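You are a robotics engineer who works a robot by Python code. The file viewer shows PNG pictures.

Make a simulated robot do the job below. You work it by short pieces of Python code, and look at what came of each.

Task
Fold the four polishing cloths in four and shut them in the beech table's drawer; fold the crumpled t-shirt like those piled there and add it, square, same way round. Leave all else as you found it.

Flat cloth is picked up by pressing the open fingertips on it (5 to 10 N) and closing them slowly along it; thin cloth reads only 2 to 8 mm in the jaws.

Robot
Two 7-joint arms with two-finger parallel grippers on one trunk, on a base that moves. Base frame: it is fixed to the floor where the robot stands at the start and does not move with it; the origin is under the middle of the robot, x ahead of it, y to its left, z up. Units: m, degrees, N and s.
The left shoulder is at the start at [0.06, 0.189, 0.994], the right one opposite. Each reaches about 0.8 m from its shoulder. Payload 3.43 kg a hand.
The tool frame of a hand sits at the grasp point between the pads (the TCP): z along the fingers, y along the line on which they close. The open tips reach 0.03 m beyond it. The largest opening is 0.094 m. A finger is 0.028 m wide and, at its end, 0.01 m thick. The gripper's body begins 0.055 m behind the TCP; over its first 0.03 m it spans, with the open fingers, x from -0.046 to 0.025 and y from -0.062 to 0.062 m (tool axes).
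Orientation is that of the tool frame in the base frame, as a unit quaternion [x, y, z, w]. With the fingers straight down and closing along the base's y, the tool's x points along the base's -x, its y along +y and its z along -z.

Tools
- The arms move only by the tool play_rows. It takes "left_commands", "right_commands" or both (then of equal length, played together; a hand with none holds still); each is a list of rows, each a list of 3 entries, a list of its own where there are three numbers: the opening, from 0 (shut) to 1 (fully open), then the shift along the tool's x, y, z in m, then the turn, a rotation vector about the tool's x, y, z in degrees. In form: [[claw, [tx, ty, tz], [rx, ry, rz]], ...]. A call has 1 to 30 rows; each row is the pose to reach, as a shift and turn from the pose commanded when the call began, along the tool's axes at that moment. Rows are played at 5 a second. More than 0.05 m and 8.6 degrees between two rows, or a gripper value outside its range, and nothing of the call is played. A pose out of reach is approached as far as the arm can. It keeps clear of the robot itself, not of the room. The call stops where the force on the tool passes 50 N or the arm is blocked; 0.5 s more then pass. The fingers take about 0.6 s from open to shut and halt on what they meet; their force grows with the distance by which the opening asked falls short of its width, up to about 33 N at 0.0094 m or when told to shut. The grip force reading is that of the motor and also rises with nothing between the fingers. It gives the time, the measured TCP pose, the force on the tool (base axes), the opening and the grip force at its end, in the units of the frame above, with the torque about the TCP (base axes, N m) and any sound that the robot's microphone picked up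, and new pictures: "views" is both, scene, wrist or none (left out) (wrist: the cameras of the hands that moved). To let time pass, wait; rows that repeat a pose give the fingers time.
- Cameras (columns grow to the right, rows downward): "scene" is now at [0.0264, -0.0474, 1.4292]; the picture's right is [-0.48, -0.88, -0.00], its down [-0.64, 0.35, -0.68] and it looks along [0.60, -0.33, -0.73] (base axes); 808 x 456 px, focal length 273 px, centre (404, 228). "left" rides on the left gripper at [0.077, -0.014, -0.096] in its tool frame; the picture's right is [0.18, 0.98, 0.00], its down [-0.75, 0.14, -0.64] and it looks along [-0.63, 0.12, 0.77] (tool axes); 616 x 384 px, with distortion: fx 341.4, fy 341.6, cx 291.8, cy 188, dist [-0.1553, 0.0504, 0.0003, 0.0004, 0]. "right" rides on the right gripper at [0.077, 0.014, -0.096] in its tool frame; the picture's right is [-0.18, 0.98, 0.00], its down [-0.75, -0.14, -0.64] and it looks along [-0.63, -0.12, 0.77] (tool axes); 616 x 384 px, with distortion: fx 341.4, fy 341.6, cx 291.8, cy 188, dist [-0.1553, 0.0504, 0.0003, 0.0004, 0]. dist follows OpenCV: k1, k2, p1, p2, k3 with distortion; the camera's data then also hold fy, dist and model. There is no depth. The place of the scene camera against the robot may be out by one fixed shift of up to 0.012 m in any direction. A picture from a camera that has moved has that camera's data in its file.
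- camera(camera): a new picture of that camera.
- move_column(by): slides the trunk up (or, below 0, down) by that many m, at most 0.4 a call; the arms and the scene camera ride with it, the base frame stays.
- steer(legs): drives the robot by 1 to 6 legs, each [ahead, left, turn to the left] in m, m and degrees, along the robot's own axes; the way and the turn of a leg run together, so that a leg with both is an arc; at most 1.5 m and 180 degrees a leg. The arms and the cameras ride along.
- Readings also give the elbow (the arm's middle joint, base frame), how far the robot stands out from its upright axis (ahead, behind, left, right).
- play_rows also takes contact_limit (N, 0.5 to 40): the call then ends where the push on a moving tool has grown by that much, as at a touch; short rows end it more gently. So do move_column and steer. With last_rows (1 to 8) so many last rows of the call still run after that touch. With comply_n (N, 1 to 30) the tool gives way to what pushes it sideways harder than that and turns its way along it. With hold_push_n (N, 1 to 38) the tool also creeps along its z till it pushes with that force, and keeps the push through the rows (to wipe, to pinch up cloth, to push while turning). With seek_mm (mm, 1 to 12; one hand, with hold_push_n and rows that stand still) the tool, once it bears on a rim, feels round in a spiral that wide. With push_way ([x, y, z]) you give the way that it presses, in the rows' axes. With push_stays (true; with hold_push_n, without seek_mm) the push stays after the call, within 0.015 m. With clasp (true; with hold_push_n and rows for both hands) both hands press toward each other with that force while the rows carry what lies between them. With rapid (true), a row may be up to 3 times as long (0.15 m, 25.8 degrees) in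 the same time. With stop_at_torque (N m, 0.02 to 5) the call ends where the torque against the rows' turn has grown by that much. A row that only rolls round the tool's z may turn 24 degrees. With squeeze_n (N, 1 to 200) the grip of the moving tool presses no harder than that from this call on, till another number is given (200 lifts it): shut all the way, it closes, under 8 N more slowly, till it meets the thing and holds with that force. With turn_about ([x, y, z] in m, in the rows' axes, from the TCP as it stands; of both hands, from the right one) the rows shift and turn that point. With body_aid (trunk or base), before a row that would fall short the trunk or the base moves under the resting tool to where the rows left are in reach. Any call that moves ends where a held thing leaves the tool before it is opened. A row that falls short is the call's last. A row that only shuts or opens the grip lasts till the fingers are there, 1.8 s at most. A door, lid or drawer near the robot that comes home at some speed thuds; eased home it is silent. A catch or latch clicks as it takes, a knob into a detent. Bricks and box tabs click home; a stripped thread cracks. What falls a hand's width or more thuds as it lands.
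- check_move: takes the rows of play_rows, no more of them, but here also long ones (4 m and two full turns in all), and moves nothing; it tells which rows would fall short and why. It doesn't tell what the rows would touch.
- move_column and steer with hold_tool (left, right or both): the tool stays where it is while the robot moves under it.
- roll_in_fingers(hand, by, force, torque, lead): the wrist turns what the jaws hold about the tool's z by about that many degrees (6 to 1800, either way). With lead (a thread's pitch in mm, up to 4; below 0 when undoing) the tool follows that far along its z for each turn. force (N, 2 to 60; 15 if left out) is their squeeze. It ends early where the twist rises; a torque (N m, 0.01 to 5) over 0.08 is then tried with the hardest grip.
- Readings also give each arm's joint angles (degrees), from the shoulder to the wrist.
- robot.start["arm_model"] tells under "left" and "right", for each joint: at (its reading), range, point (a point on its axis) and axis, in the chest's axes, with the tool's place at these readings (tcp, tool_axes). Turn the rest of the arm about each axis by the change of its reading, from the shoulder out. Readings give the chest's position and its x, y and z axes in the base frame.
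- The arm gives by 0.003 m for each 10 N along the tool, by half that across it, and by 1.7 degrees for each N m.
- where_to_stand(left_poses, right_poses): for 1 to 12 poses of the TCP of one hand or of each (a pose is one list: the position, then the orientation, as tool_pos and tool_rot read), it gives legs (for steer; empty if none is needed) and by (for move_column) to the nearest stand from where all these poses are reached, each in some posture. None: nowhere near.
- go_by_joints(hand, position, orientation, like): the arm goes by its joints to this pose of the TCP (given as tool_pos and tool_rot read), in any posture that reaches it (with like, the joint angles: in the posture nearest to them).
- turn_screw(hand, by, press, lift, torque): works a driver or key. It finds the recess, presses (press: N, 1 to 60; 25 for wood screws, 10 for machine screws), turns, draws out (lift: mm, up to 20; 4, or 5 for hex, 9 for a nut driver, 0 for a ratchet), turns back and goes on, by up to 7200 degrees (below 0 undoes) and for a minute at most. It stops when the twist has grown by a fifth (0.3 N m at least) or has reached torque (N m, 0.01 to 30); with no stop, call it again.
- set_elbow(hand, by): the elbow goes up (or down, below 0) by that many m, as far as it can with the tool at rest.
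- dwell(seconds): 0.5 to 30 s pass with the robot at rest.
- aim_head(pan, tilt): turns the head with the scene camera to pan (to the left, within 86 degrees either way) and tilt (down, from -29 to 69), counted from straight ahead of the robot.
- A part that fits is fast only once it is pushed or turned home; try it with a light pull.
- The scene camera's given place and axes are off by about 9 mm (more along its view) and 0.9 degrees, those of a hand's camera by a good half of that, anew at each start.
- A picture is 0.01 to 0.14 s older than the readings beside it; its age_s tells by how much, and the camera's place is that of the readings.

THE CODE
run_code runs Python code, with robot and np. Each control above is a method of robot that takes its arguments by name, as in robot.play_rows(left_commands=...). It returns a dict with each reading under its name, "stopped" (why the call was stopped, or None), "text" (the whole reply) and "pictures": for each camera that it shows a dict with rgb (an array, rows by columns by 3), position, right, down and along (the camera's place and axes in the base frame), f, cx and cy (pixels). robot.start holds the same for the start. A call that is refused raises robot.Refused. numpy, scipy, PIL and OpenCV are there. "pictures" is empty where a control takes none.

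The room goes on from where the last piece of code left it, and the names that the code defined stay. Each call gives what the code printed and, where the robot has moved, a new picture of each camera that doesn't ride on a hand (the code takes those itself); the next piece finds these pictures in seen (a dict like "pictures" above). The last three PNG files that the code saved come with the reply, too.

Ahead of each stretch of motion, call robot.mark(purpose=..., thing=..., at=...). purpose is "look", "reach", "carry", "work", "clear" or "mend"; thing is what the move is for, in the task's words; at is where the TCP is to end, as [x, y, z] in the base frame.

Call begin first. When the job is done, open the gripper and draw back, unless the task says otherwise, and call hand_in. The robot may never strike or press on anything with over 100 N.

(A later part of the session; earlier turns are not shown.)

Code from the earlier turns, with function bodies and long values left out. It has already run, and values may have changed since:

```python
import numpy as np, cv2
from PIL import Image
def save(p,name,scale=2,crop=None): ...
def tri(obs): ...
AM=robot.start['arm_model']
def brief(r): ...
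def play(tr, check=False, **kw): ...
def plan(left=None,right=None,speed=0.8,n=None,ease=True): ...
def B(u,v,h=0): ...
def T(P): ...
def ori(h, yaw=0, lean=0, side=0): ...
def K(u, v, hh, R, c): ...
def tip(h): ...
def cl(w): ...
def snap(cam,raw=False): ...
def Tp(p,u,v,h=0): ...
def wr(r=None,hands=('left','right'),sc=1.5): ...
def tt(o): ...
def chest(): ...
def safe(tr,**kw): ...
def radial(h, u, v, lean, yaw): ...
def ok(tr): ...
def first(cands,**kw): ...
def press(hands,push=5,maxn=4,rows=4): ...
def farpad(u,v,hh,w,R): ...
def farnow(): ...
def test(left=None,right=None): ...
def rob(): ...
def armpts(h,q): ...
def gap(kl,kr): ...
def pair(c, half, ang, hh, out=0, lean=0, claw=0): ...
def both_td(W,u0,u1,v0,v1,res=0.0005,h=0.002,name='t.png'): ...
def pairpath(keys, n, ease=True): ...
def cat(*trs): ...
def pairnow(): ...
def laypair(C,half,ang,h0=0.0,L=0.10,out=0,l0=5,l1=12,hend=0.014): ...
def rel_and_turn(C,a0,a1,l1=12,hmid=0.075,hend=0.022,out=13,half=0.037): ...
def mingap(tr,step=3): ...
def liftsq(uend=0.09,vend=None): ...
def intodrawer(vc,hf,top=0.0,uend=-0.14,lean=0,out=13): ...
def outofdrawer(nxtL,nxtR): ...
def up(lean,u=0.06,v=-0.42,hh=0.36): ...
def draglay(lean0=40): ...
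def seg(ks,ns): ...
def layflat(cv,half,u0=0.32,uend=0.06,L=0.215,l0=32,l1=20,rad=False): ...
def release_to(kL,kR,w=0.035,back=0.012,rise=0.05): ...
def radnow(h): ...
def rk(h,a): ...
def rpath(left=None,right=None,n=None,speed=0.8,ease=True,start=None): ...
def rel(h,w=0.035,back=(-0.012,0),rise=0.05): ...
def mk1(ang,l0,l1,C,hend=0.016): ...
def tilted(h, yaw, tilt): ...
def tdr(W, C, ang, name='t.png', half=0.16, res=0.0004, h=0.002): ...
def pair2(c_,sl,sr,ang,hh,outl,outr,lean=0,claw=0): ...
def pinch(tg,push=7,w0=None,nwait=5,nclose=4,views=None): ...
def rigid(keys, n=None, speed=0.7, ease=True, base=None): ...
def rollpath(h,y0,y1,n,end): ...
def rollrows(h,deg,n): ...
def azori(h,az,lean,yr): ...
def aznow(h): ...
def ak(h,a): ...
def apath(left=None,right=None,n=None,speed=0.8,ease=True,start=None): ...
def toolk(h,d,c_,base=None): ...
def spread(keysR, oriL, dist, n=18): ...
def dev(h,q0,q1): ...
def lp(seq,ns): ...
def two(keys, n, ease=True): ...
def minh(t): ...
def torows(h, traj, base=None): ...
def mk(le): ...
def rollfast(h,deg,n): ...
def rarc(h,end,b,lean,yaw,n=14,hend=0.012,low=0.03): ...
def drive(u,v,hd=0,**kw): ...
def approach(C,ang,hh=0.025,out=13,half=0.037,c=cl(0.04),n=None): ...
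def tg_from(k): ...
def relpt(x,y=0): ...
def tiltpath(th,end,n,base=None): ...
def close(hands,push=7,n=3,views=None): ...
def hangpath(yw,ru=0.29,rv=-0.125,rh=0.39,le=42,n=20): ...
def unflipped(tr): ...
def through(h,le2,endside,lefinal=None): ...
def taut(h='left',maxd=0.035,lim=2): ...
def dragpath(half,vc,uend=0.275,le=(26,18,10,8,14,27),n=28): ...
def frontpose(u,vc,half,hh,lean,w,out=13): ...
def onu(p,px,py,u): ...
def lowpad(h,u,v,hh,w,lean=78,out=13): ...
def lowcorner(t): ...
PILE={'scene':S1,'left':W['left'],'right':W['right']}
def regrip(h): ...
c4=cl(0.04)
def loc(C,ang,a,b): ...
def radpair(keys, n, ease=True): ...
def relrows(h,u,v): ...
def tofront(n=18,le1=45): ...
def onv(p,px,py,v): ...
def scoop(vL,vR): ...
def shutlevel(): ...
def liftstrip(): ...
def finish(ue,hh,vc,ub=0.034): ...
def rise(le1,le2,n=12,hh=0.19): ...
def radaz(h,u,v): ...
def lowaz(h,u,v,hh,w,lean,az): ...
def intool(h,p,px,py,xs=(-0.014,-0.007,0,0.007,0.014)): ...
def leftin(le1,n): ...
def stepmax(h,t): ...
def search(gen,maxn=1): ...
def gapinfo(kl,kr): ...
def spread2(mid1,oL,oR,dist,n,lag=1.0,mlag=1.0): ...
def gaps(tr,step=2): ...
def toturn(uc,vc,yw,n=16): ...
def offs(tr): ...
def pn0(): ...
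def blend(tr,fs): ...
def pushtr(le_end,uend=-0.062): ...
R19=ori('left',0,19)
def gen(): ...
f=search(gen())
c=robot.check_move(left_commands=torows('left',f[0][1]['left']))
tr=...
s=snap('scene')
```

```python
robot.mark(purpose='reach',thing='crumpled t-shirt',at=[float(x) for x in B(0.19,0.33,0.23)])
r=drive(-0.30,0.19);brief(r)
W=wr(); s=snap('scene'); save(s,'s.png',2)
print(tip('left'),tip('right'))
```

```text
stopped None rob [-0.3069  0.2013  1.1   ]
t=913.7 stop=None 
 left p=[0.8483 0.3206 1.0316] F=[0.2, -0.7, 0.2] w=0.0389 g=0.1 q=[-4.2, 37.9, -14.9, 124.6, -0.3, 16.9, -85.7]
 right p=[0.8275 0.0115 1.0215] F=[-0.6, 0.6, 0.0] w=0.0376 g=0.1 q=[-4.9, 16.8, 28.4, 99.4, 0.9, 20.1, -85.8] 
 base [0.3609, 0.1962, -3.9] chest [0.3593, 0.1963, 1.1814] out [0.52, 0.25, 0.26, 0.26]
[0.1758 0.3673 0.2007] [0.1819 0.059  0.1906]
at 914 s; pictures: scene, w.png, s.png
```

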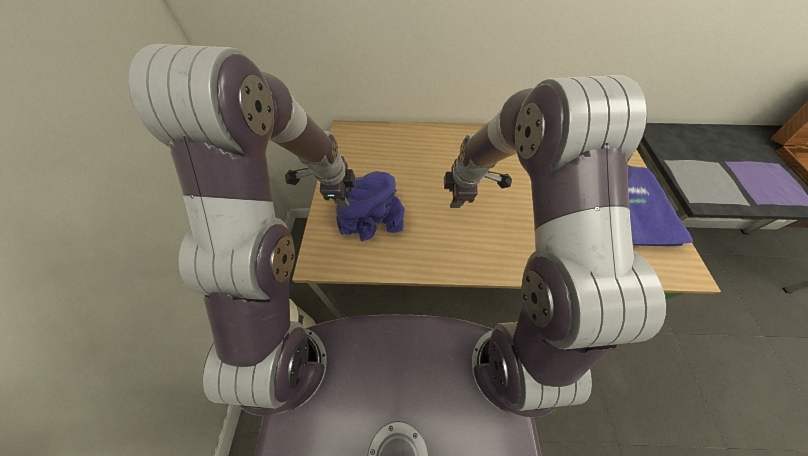

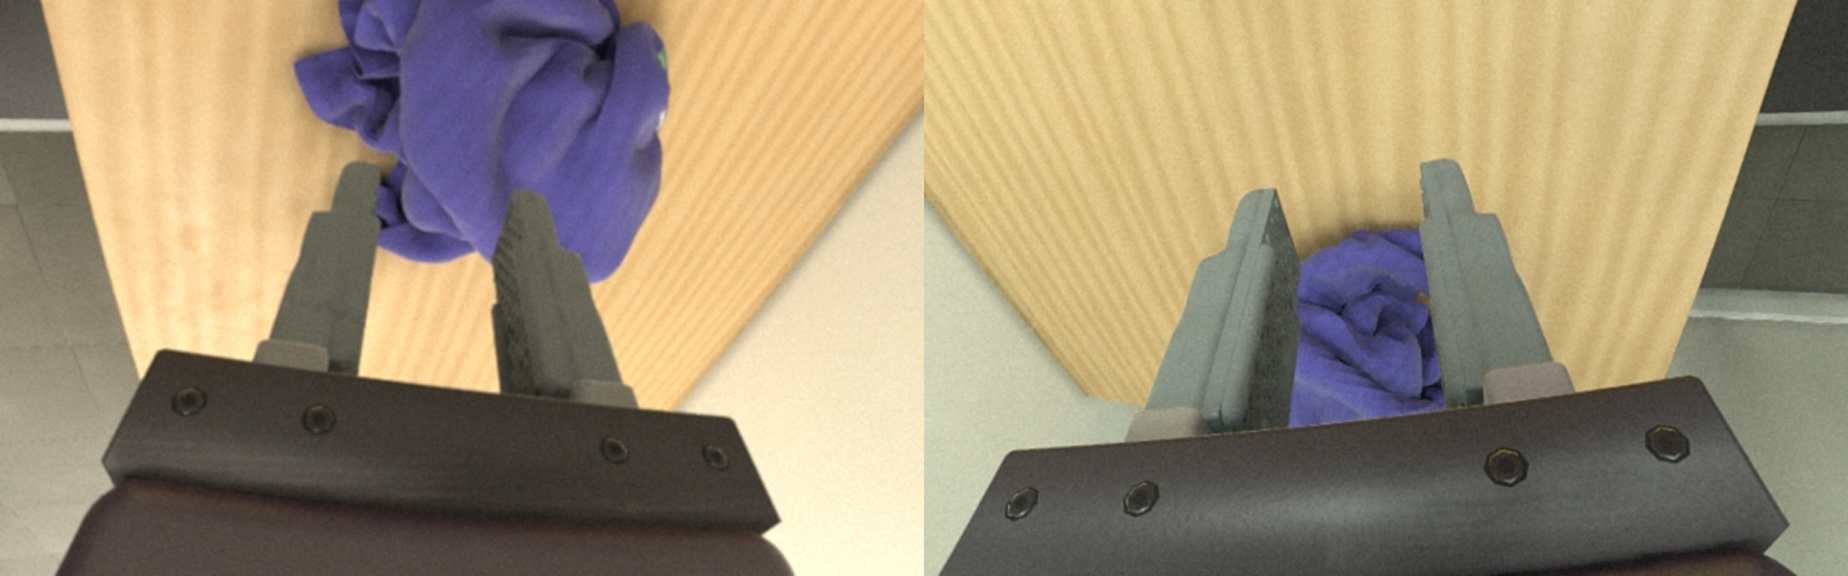

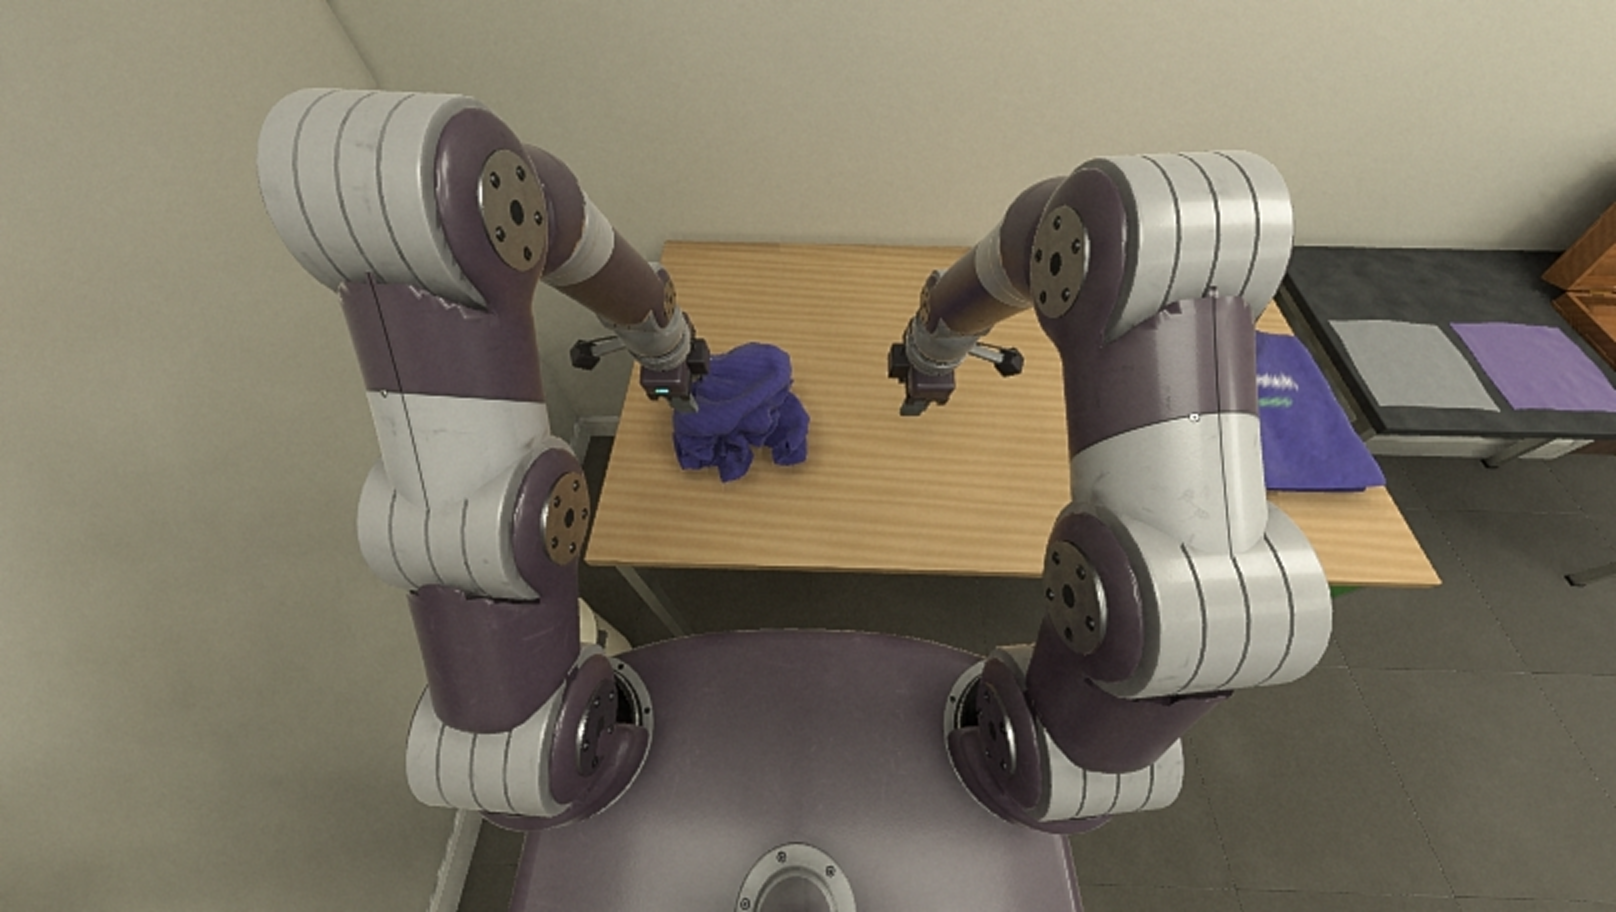

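```python
def avg(cam,n=6):
    ps=[snap(cam) for _ in range(n)];p=dict(ps[0]);p['rgb']=np.clip(np.mean([q['rgb'].astype(float) for q in ps],0),0,255).astype(np.uint8);return p
def enh(p,name,scale,crop=None,g=1.0):
    im=(p['rgb'] if isinstance(p,dict) else p)
    if crop is not None: x0,y0,x1,y1=crop;im=im[y0:y1,x0:x1]
    im=cv2.resize(im,None,fx=scale,fy=scale,interpolation=cv2.INTER_CUBIC)
    lab=cv2.cvtColor(im,cv2.COLOR_RGB2LAB);lab[...,0]=cv2.createCLAHE(3.0*g,(4,4)).apply(lab[...,0])
    im=cv2.cvtColor(lab,cv2.COLOR_LAB2RGB)
    if name: Image.fromarray(im).save(name)
    return im
L=avg('left');S=avg('scene');Rr=avg('right')
enh(L,'a.png',4.5,(180,0,470,200));enh(S,'s.png',11,(325,160,415,250));enh(Rr,'b.png',6,(230,135,360,295));print(rob())
```

```text
[-0.3069  0.2013  1.1   ]
at 914 s; pictures: a.png, s.png, b.png
```

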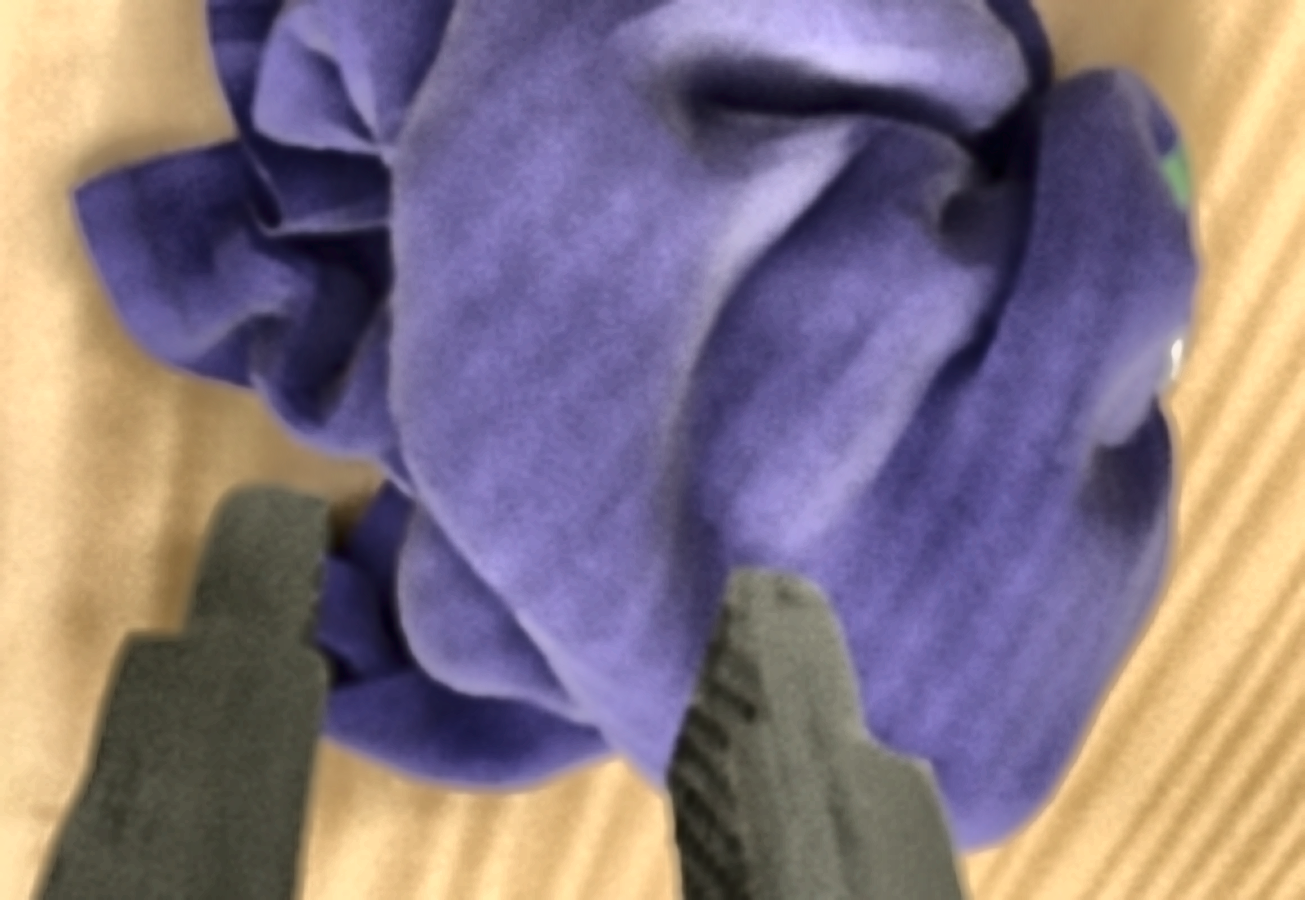

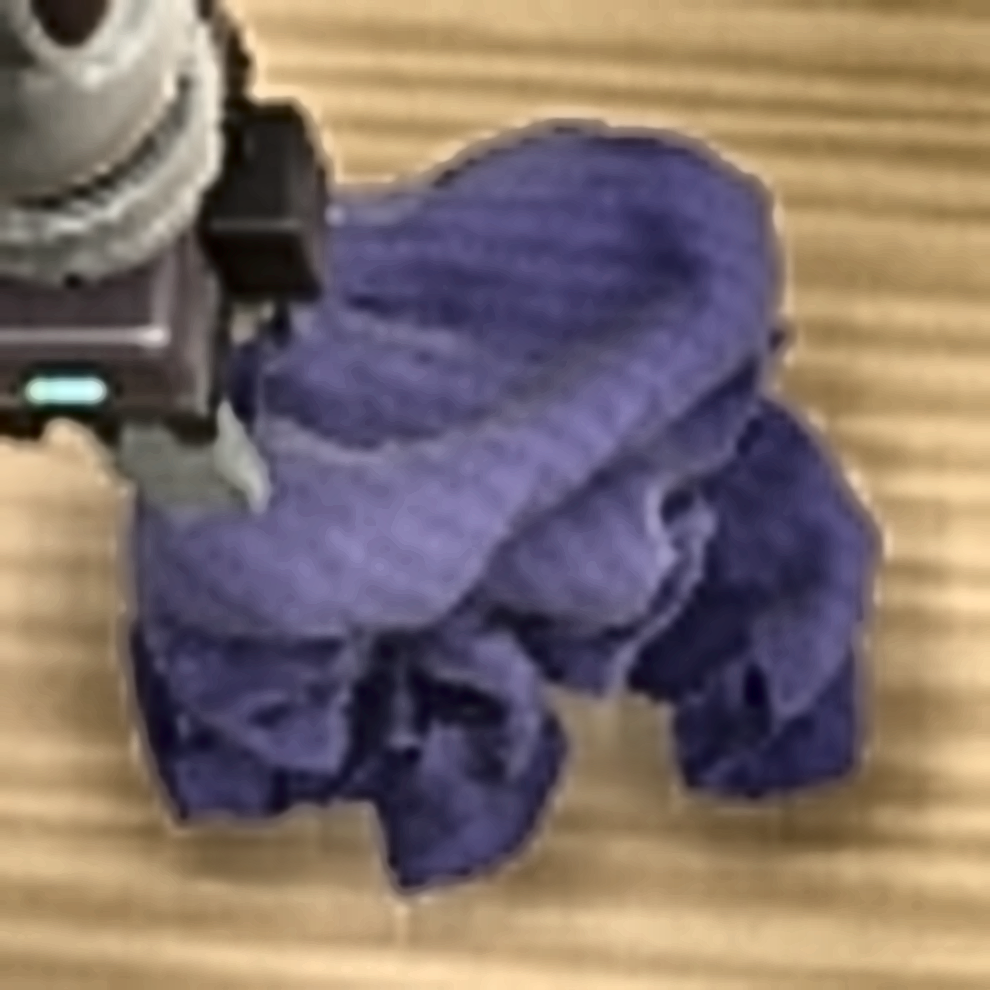

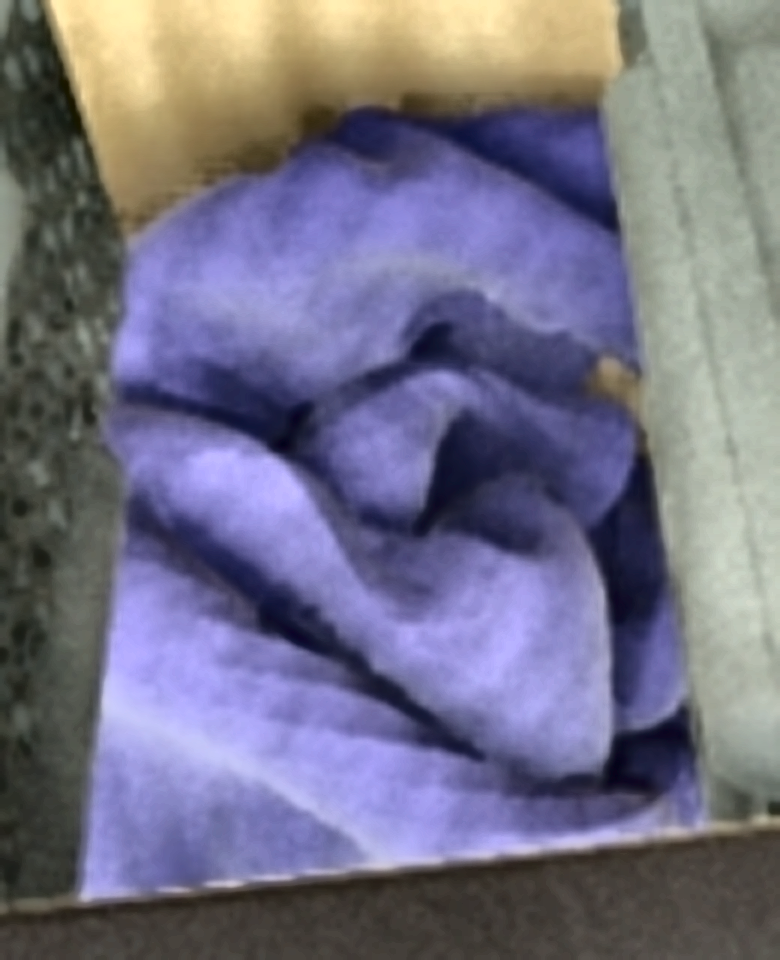

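```python
X,e=tri([(S,325+403/11,160+890/11),(L,180+75/4.5,190/4.5)]);print(T(X),e)
X,e=tri([(S,325+408/11,160+748/11),(L,180+275/4.5,232/4.5)]);print(T(X),e)
print(Tp(S,325+403/11,160+890/11,0.003),Tp(L,180+75/4.5,190/4.5,0.003))
print('edge',Tp(S,293,281,0),Tp(S,500,287,0),Tp(S,719,291.5,0),Tp(L,30,0,0),Tp(L,92,250,0))
both_td({'s':S,'l':L},0.1,0.55,0.12,0.55,0.0005,h=0.01)
```

```text
[0.145  0.3385 0.0026] [array([ 0.9, -0.9]), array([-3.3, -3.6])]
[0.1833 0.3392 0.0218] [array([ 0.6, -0.8]), array([-2.7, -2.7])]
[0.1412 0.3409 0.003 ] [0.148  0.3356 0.003 ]
edge [-0.0013  0.5387  0.    ] [-0.0084 -0.0954  0.    ] [-0.0099 -0.755   0.    ] [0.0159 0.3601 0.    ] [0.013 0.046 0.   ]
at 914 s; pictures: t.png
```

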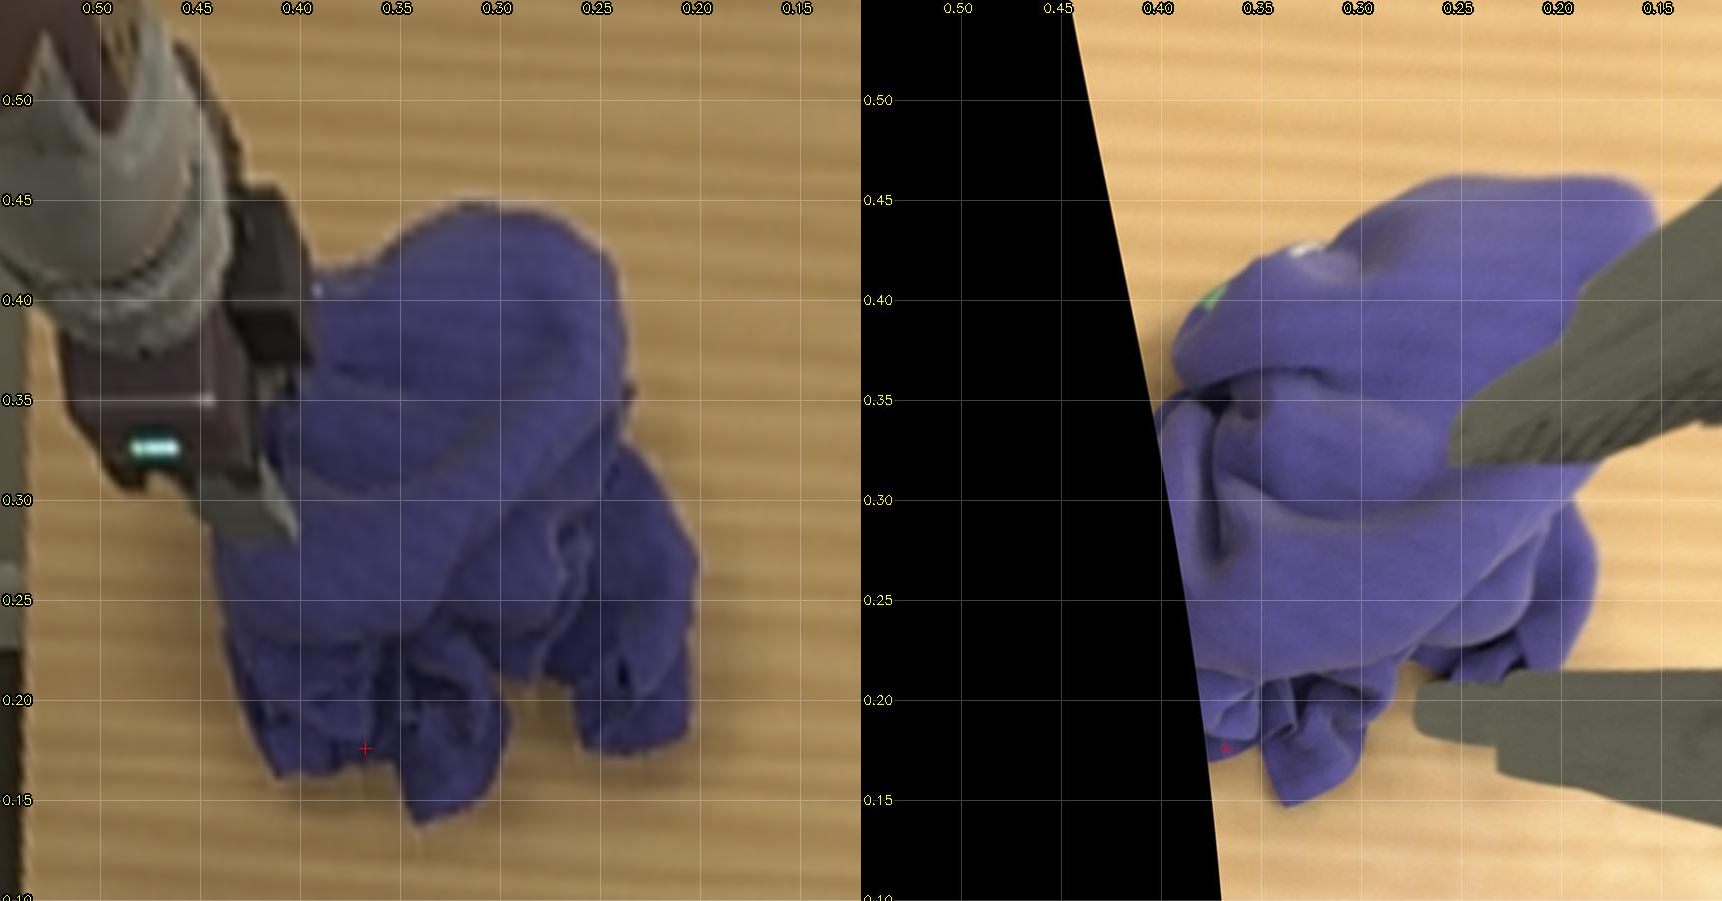

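```python
robot.mark(purpose='reach',thing='crumpled t-shirt',at=[float(x) for x in B(0.155,0.335,0.03)])
tr=rpath(left=[[0.15,0.34,0.11,3,0,cl(0.05)]],n=6)
r=safe(tr);L=avg('left');enh(L,'a.png',2.6)
```

```text
t=915.4 stop=None 
 left p=[0.8274 0.2956 0.9414] F=[0.1, -0.6, 0.7] w=0.0488 g=0.0 q=[-8.2, 50.9, -10.7, 115.9, 0.3, 20.8, -83.2]
 right p=[0.8279 0.012  1.0215] F=[-0.4, 0.7, 0.0] w=0.0376 g=0.1 q=[-4.9, 16.8, 28.4, 99.4, 0.9, 20.1, -85.8] 
 base [0.3609, 0.1962, -3.9] chest [0.3598, 0.1968, 1.1814] out [0.52, 0.25, 0.26, 0.26] left joints allow a turn about the tool's z of: [90.0, -250.0]
tips [0.1507 0.3408 0.1094] [0.1822 0.0595 0.1906]
at 915 s; pictures: scene, a.png
```

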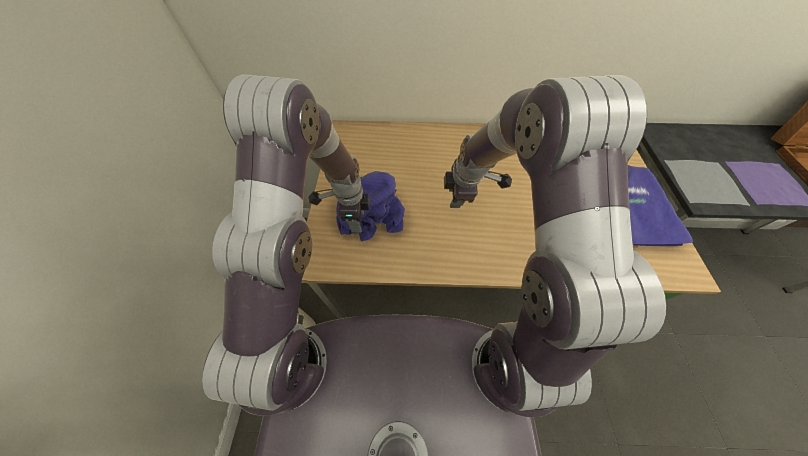

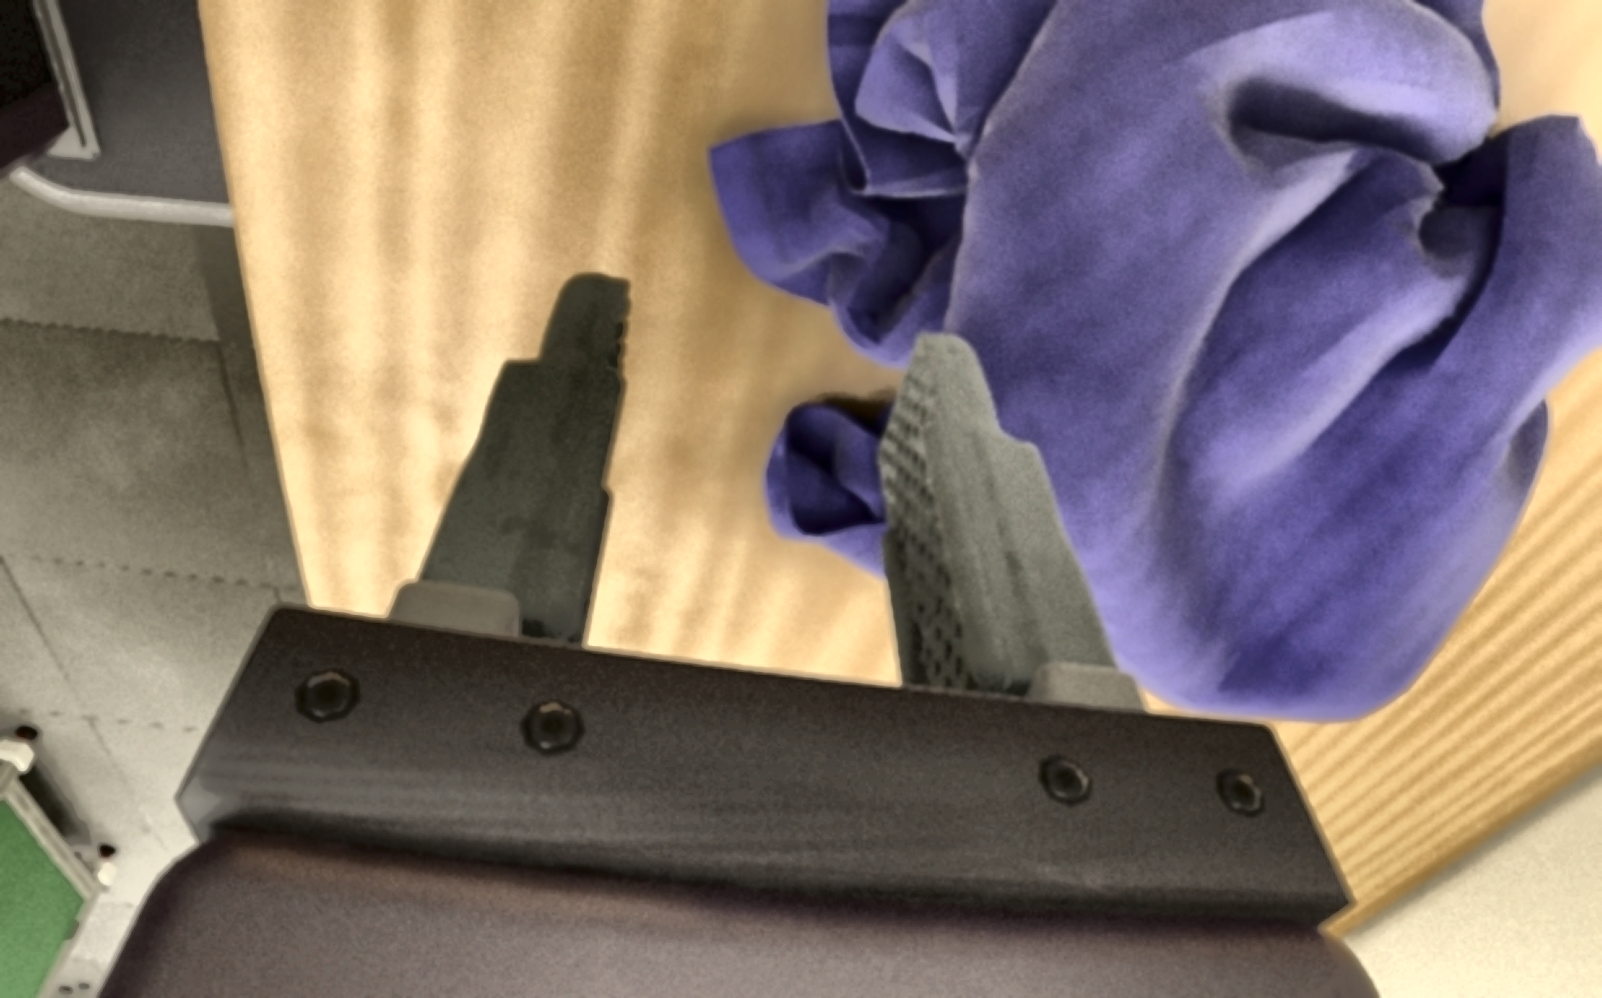

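```python
c=Tp(L,711/2.6,151/2.6,0.003);print(c,Tp(L,838/2.6,120/2.6,0.003),Tp(L,760/2.6,280/2.6,0.003))
C=np.array([0.1445,0.337]);p=loc(C,-25,0.016,0)
Rp=ori('left',-25,0)
robot.mark(purpose='reach',thing='crumpled t-shirt',at=[float(x) for x in B(p[0],p[1],0.03)])
r=safe(plan(left=[K(p[0]-0.004,p[1],0.05,Rp,c4),K(p[0],p[1],0.014,Rp,c4)],n=6))
r=pinch({'left':(p[0],p[1],0.003,Rp)},push=6,nwait=1,nclose=3,views='wrist')
if r and r['left_finger_force']<25: r=regrip('left')
W=wr(hands=('left',),sc=2)
```

```text
[0.1462 0.3354 0.003 ] [0.1777 0.3494 0.003 ] [0.1662 0.2995 0.003 ]
t=917.1 stop=None 
 left p=[0.8358 0.2837 0.8463] F=[0.0, -0.7, 0.5] w=0.0389 g=0.1 q=[-9.6, 66.0, -7.3, 103.4, -0.7, 17.9, -105.5]
 right p=[0.828  0.0119 1.0214] F=[-0.5, 0.6, 0.0] w=0.0376 g=0.1 q=[-4.9, 16.7, 28.4, 99.4, 0.9, 20.1, -85.8] 
 base [0.3609, 0.1962, -3.9] chest [0.3598, 0.1966, 1.1814] out [0.52, 0.25, 0.26, 0.26] left joints allow a turn about the tool's z of: [60.0, -280.0]
tips [0.1585 0.33   0.0143] [0.1823 0.0594 0.1905]
pressed {'left': (array([0.1594, 0.3307, 0.0042]), [-0.9, 0.1, 7.8])}
t=924.2 stop=None 
 left p=[0.8374 0.2839 0.8364] F=[0.9, 0.0, 5.9] w=0.0046 g=5.5 q=[-9.4, 67.3, -6.8, 102.2, 0.1, 16.6, -106.8]
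 right p=[0.8278 0.0117 1.0215] F=[-0.4, 0.5, 0.0] w=0.0376 g=0.1 q=[-4.9, 16.8, 28.4, 99.4, 0.9, 20.1, -85.8] 
 base [0.3609, 0.1962, -3.9] chest [0.3593, 0.1965, 1.1816] out [0.52, 0.25, 0.26, 0.26] left joints allow a turn about the tool's z of: [60.0, -280.0]
t=926.3 stop=None 
 left p=[0.8373 0.284  0.8363] F=[0.8, -1.9, 7.1] w=0.0036 g=32.9 q=[-9.4, 67.4, -6.7, 102.1, 0.0, 16.8, -106.8]
 right p=[0.8277 0.0114 1.0214] F=[-0.5, 0.5, 0.2] w=0.0376 g=0.1 q=[-4.9, 16.8, 28.4, 99.3, 0.9, 20.1, -85.8] 
 base [0.3609, 0.1962, -3.9] chest [0.3591, 0.1961, 1.1816] out [0.52, 0.25, 0.26, 0.26] left joints allow a turn about the tool's z of: [60.0, -280.0]
at 926 s; pictures: scene, w.png
```

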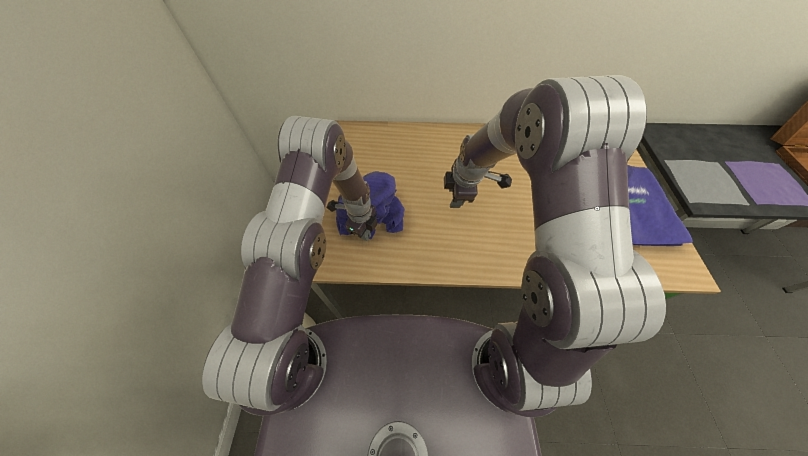

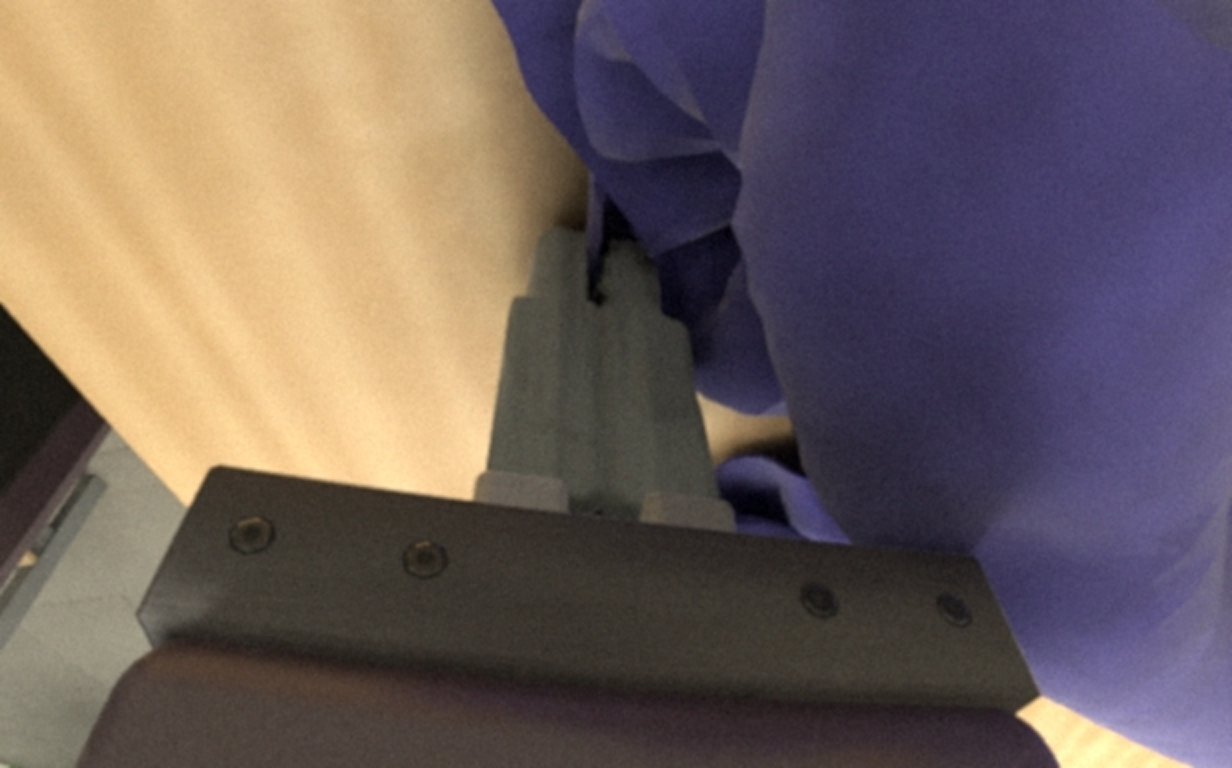

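```python
def gen():
    for le,u1,v1,h1 in [(85,0.24,0.28,0.72),(80,0.22,0.28,0.70),(90,0.22,0.28,0.70)]:
        yield (le,u1,v1,h1),rpath(left=[[0.155,0.33,0.08,8,-20,0],[0.19,0.32,0.25,30,-10,0],[0.22,0.30,0.45,58,0,0],[u1,v1,h1,le,0,0]],n=26)
f=search(gen())
robot.mark(purpose='work',thing='crumpled t-shirt',at=[float(x) for x in f[0][1]['left'][-1][0]])
r=play(f[0][1]);brief(r)
W=wr();s=snap('scene');save(s,'s.png',2)
```

```text
found [(85, 0.24, 0.28, 0.72)]
t=932.2 stop=None 
 left p=[0.8857 0.236  1.5217] F=[0.0, -0.7, -0.7] w=0.0036 g=32.7 q=[-13.8, 5.1, -21.6, 105.3, -0.4, 6.7, -76.9]
 right p=[0.828  0.0118 1.0213] F=[-0.5, 0.6, 0.2] w=0.0376 g=0.0 q=[-4.9, 17.0, 28.4, 99.2, 0.9, 20.2, -85.8] 
 base [0.3609, 0.1962, -3.9] chest [0.3589, 0.1966, 1.1816] out [0.56, 0.25, 0.27, 0.26] left joints allow a turn about the tool's z of: [100.0, -260.0]
at 934 s; pictures: scene, w.png, s.png
```

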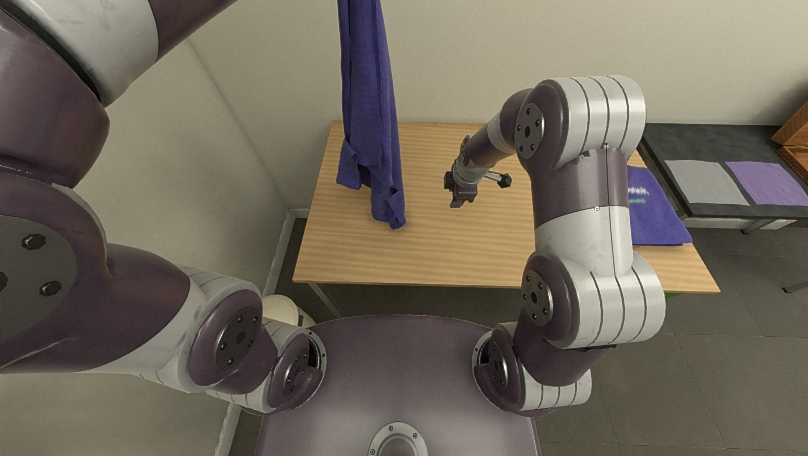

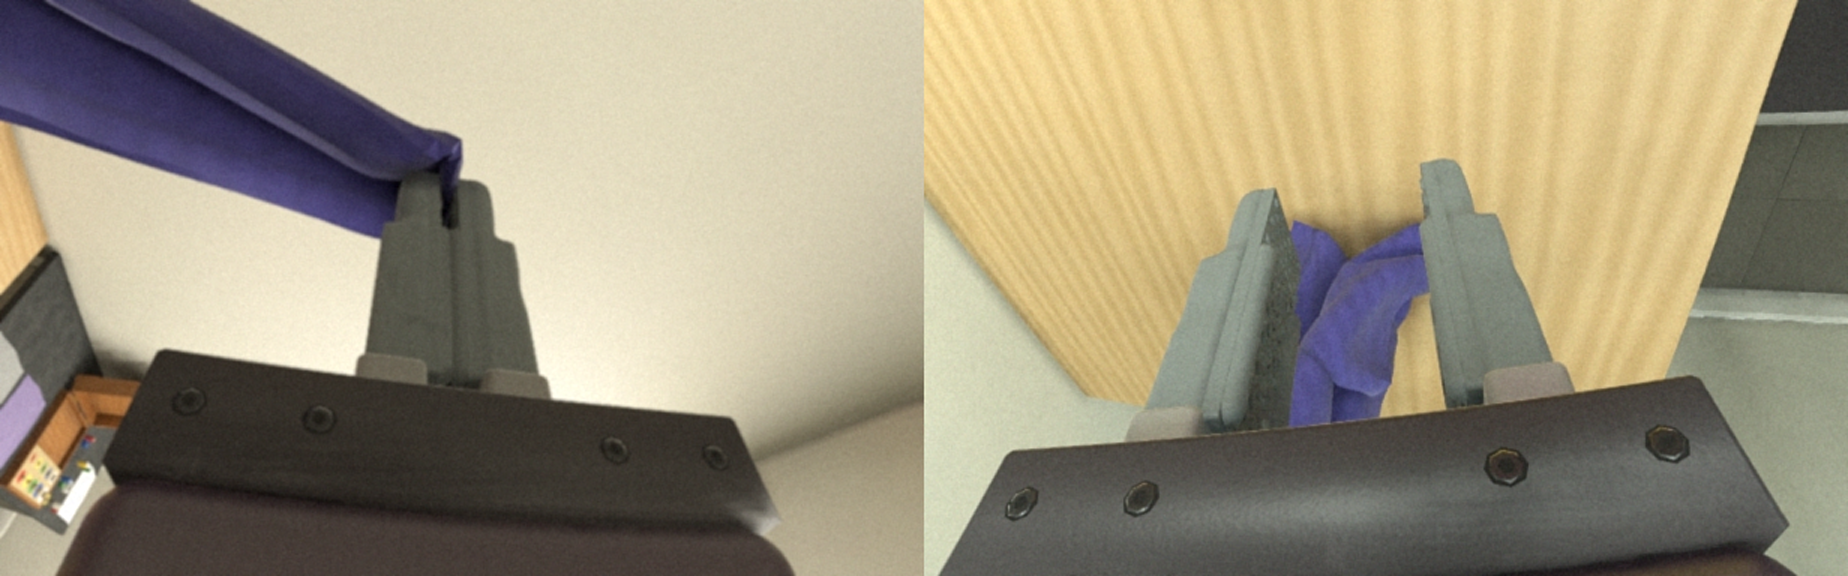

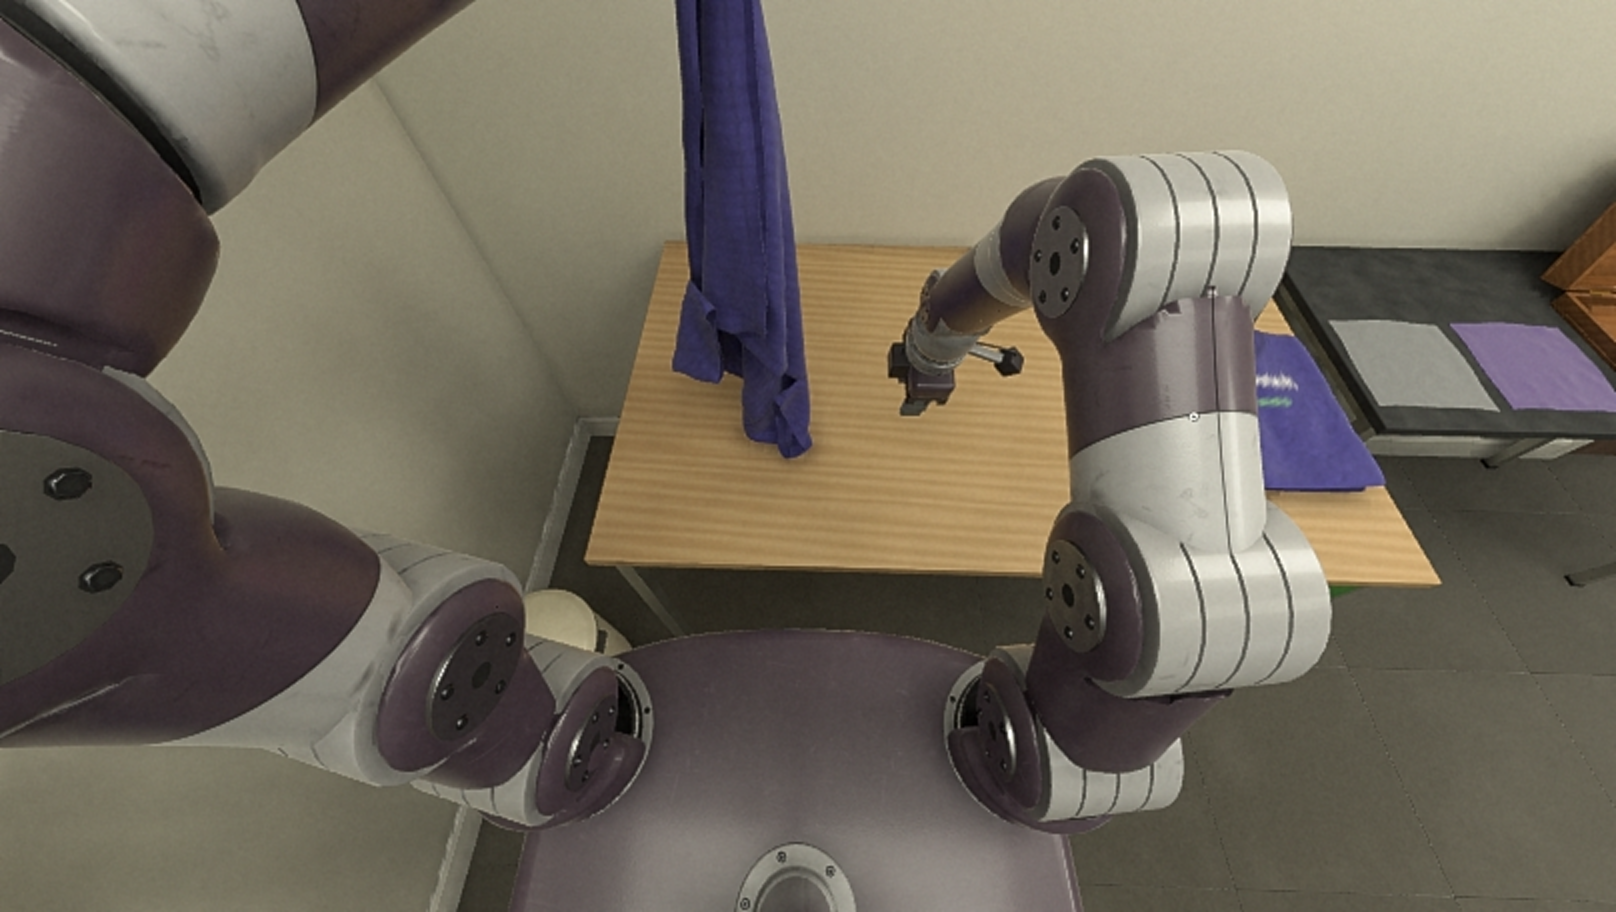

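```python
S=avg('scene');enh(S,'s.png',9,(325,120,420,240));enh(S,'a.png',6,(320,0,420,240));Rr=avg('right');enh(Rr,'b.png',6,(230,135,360,295));print(tip('left'))
```

```text
[0.2416 0.2802 0.7168]
at 935 s; pictures: s.png, a.png, b.png
```

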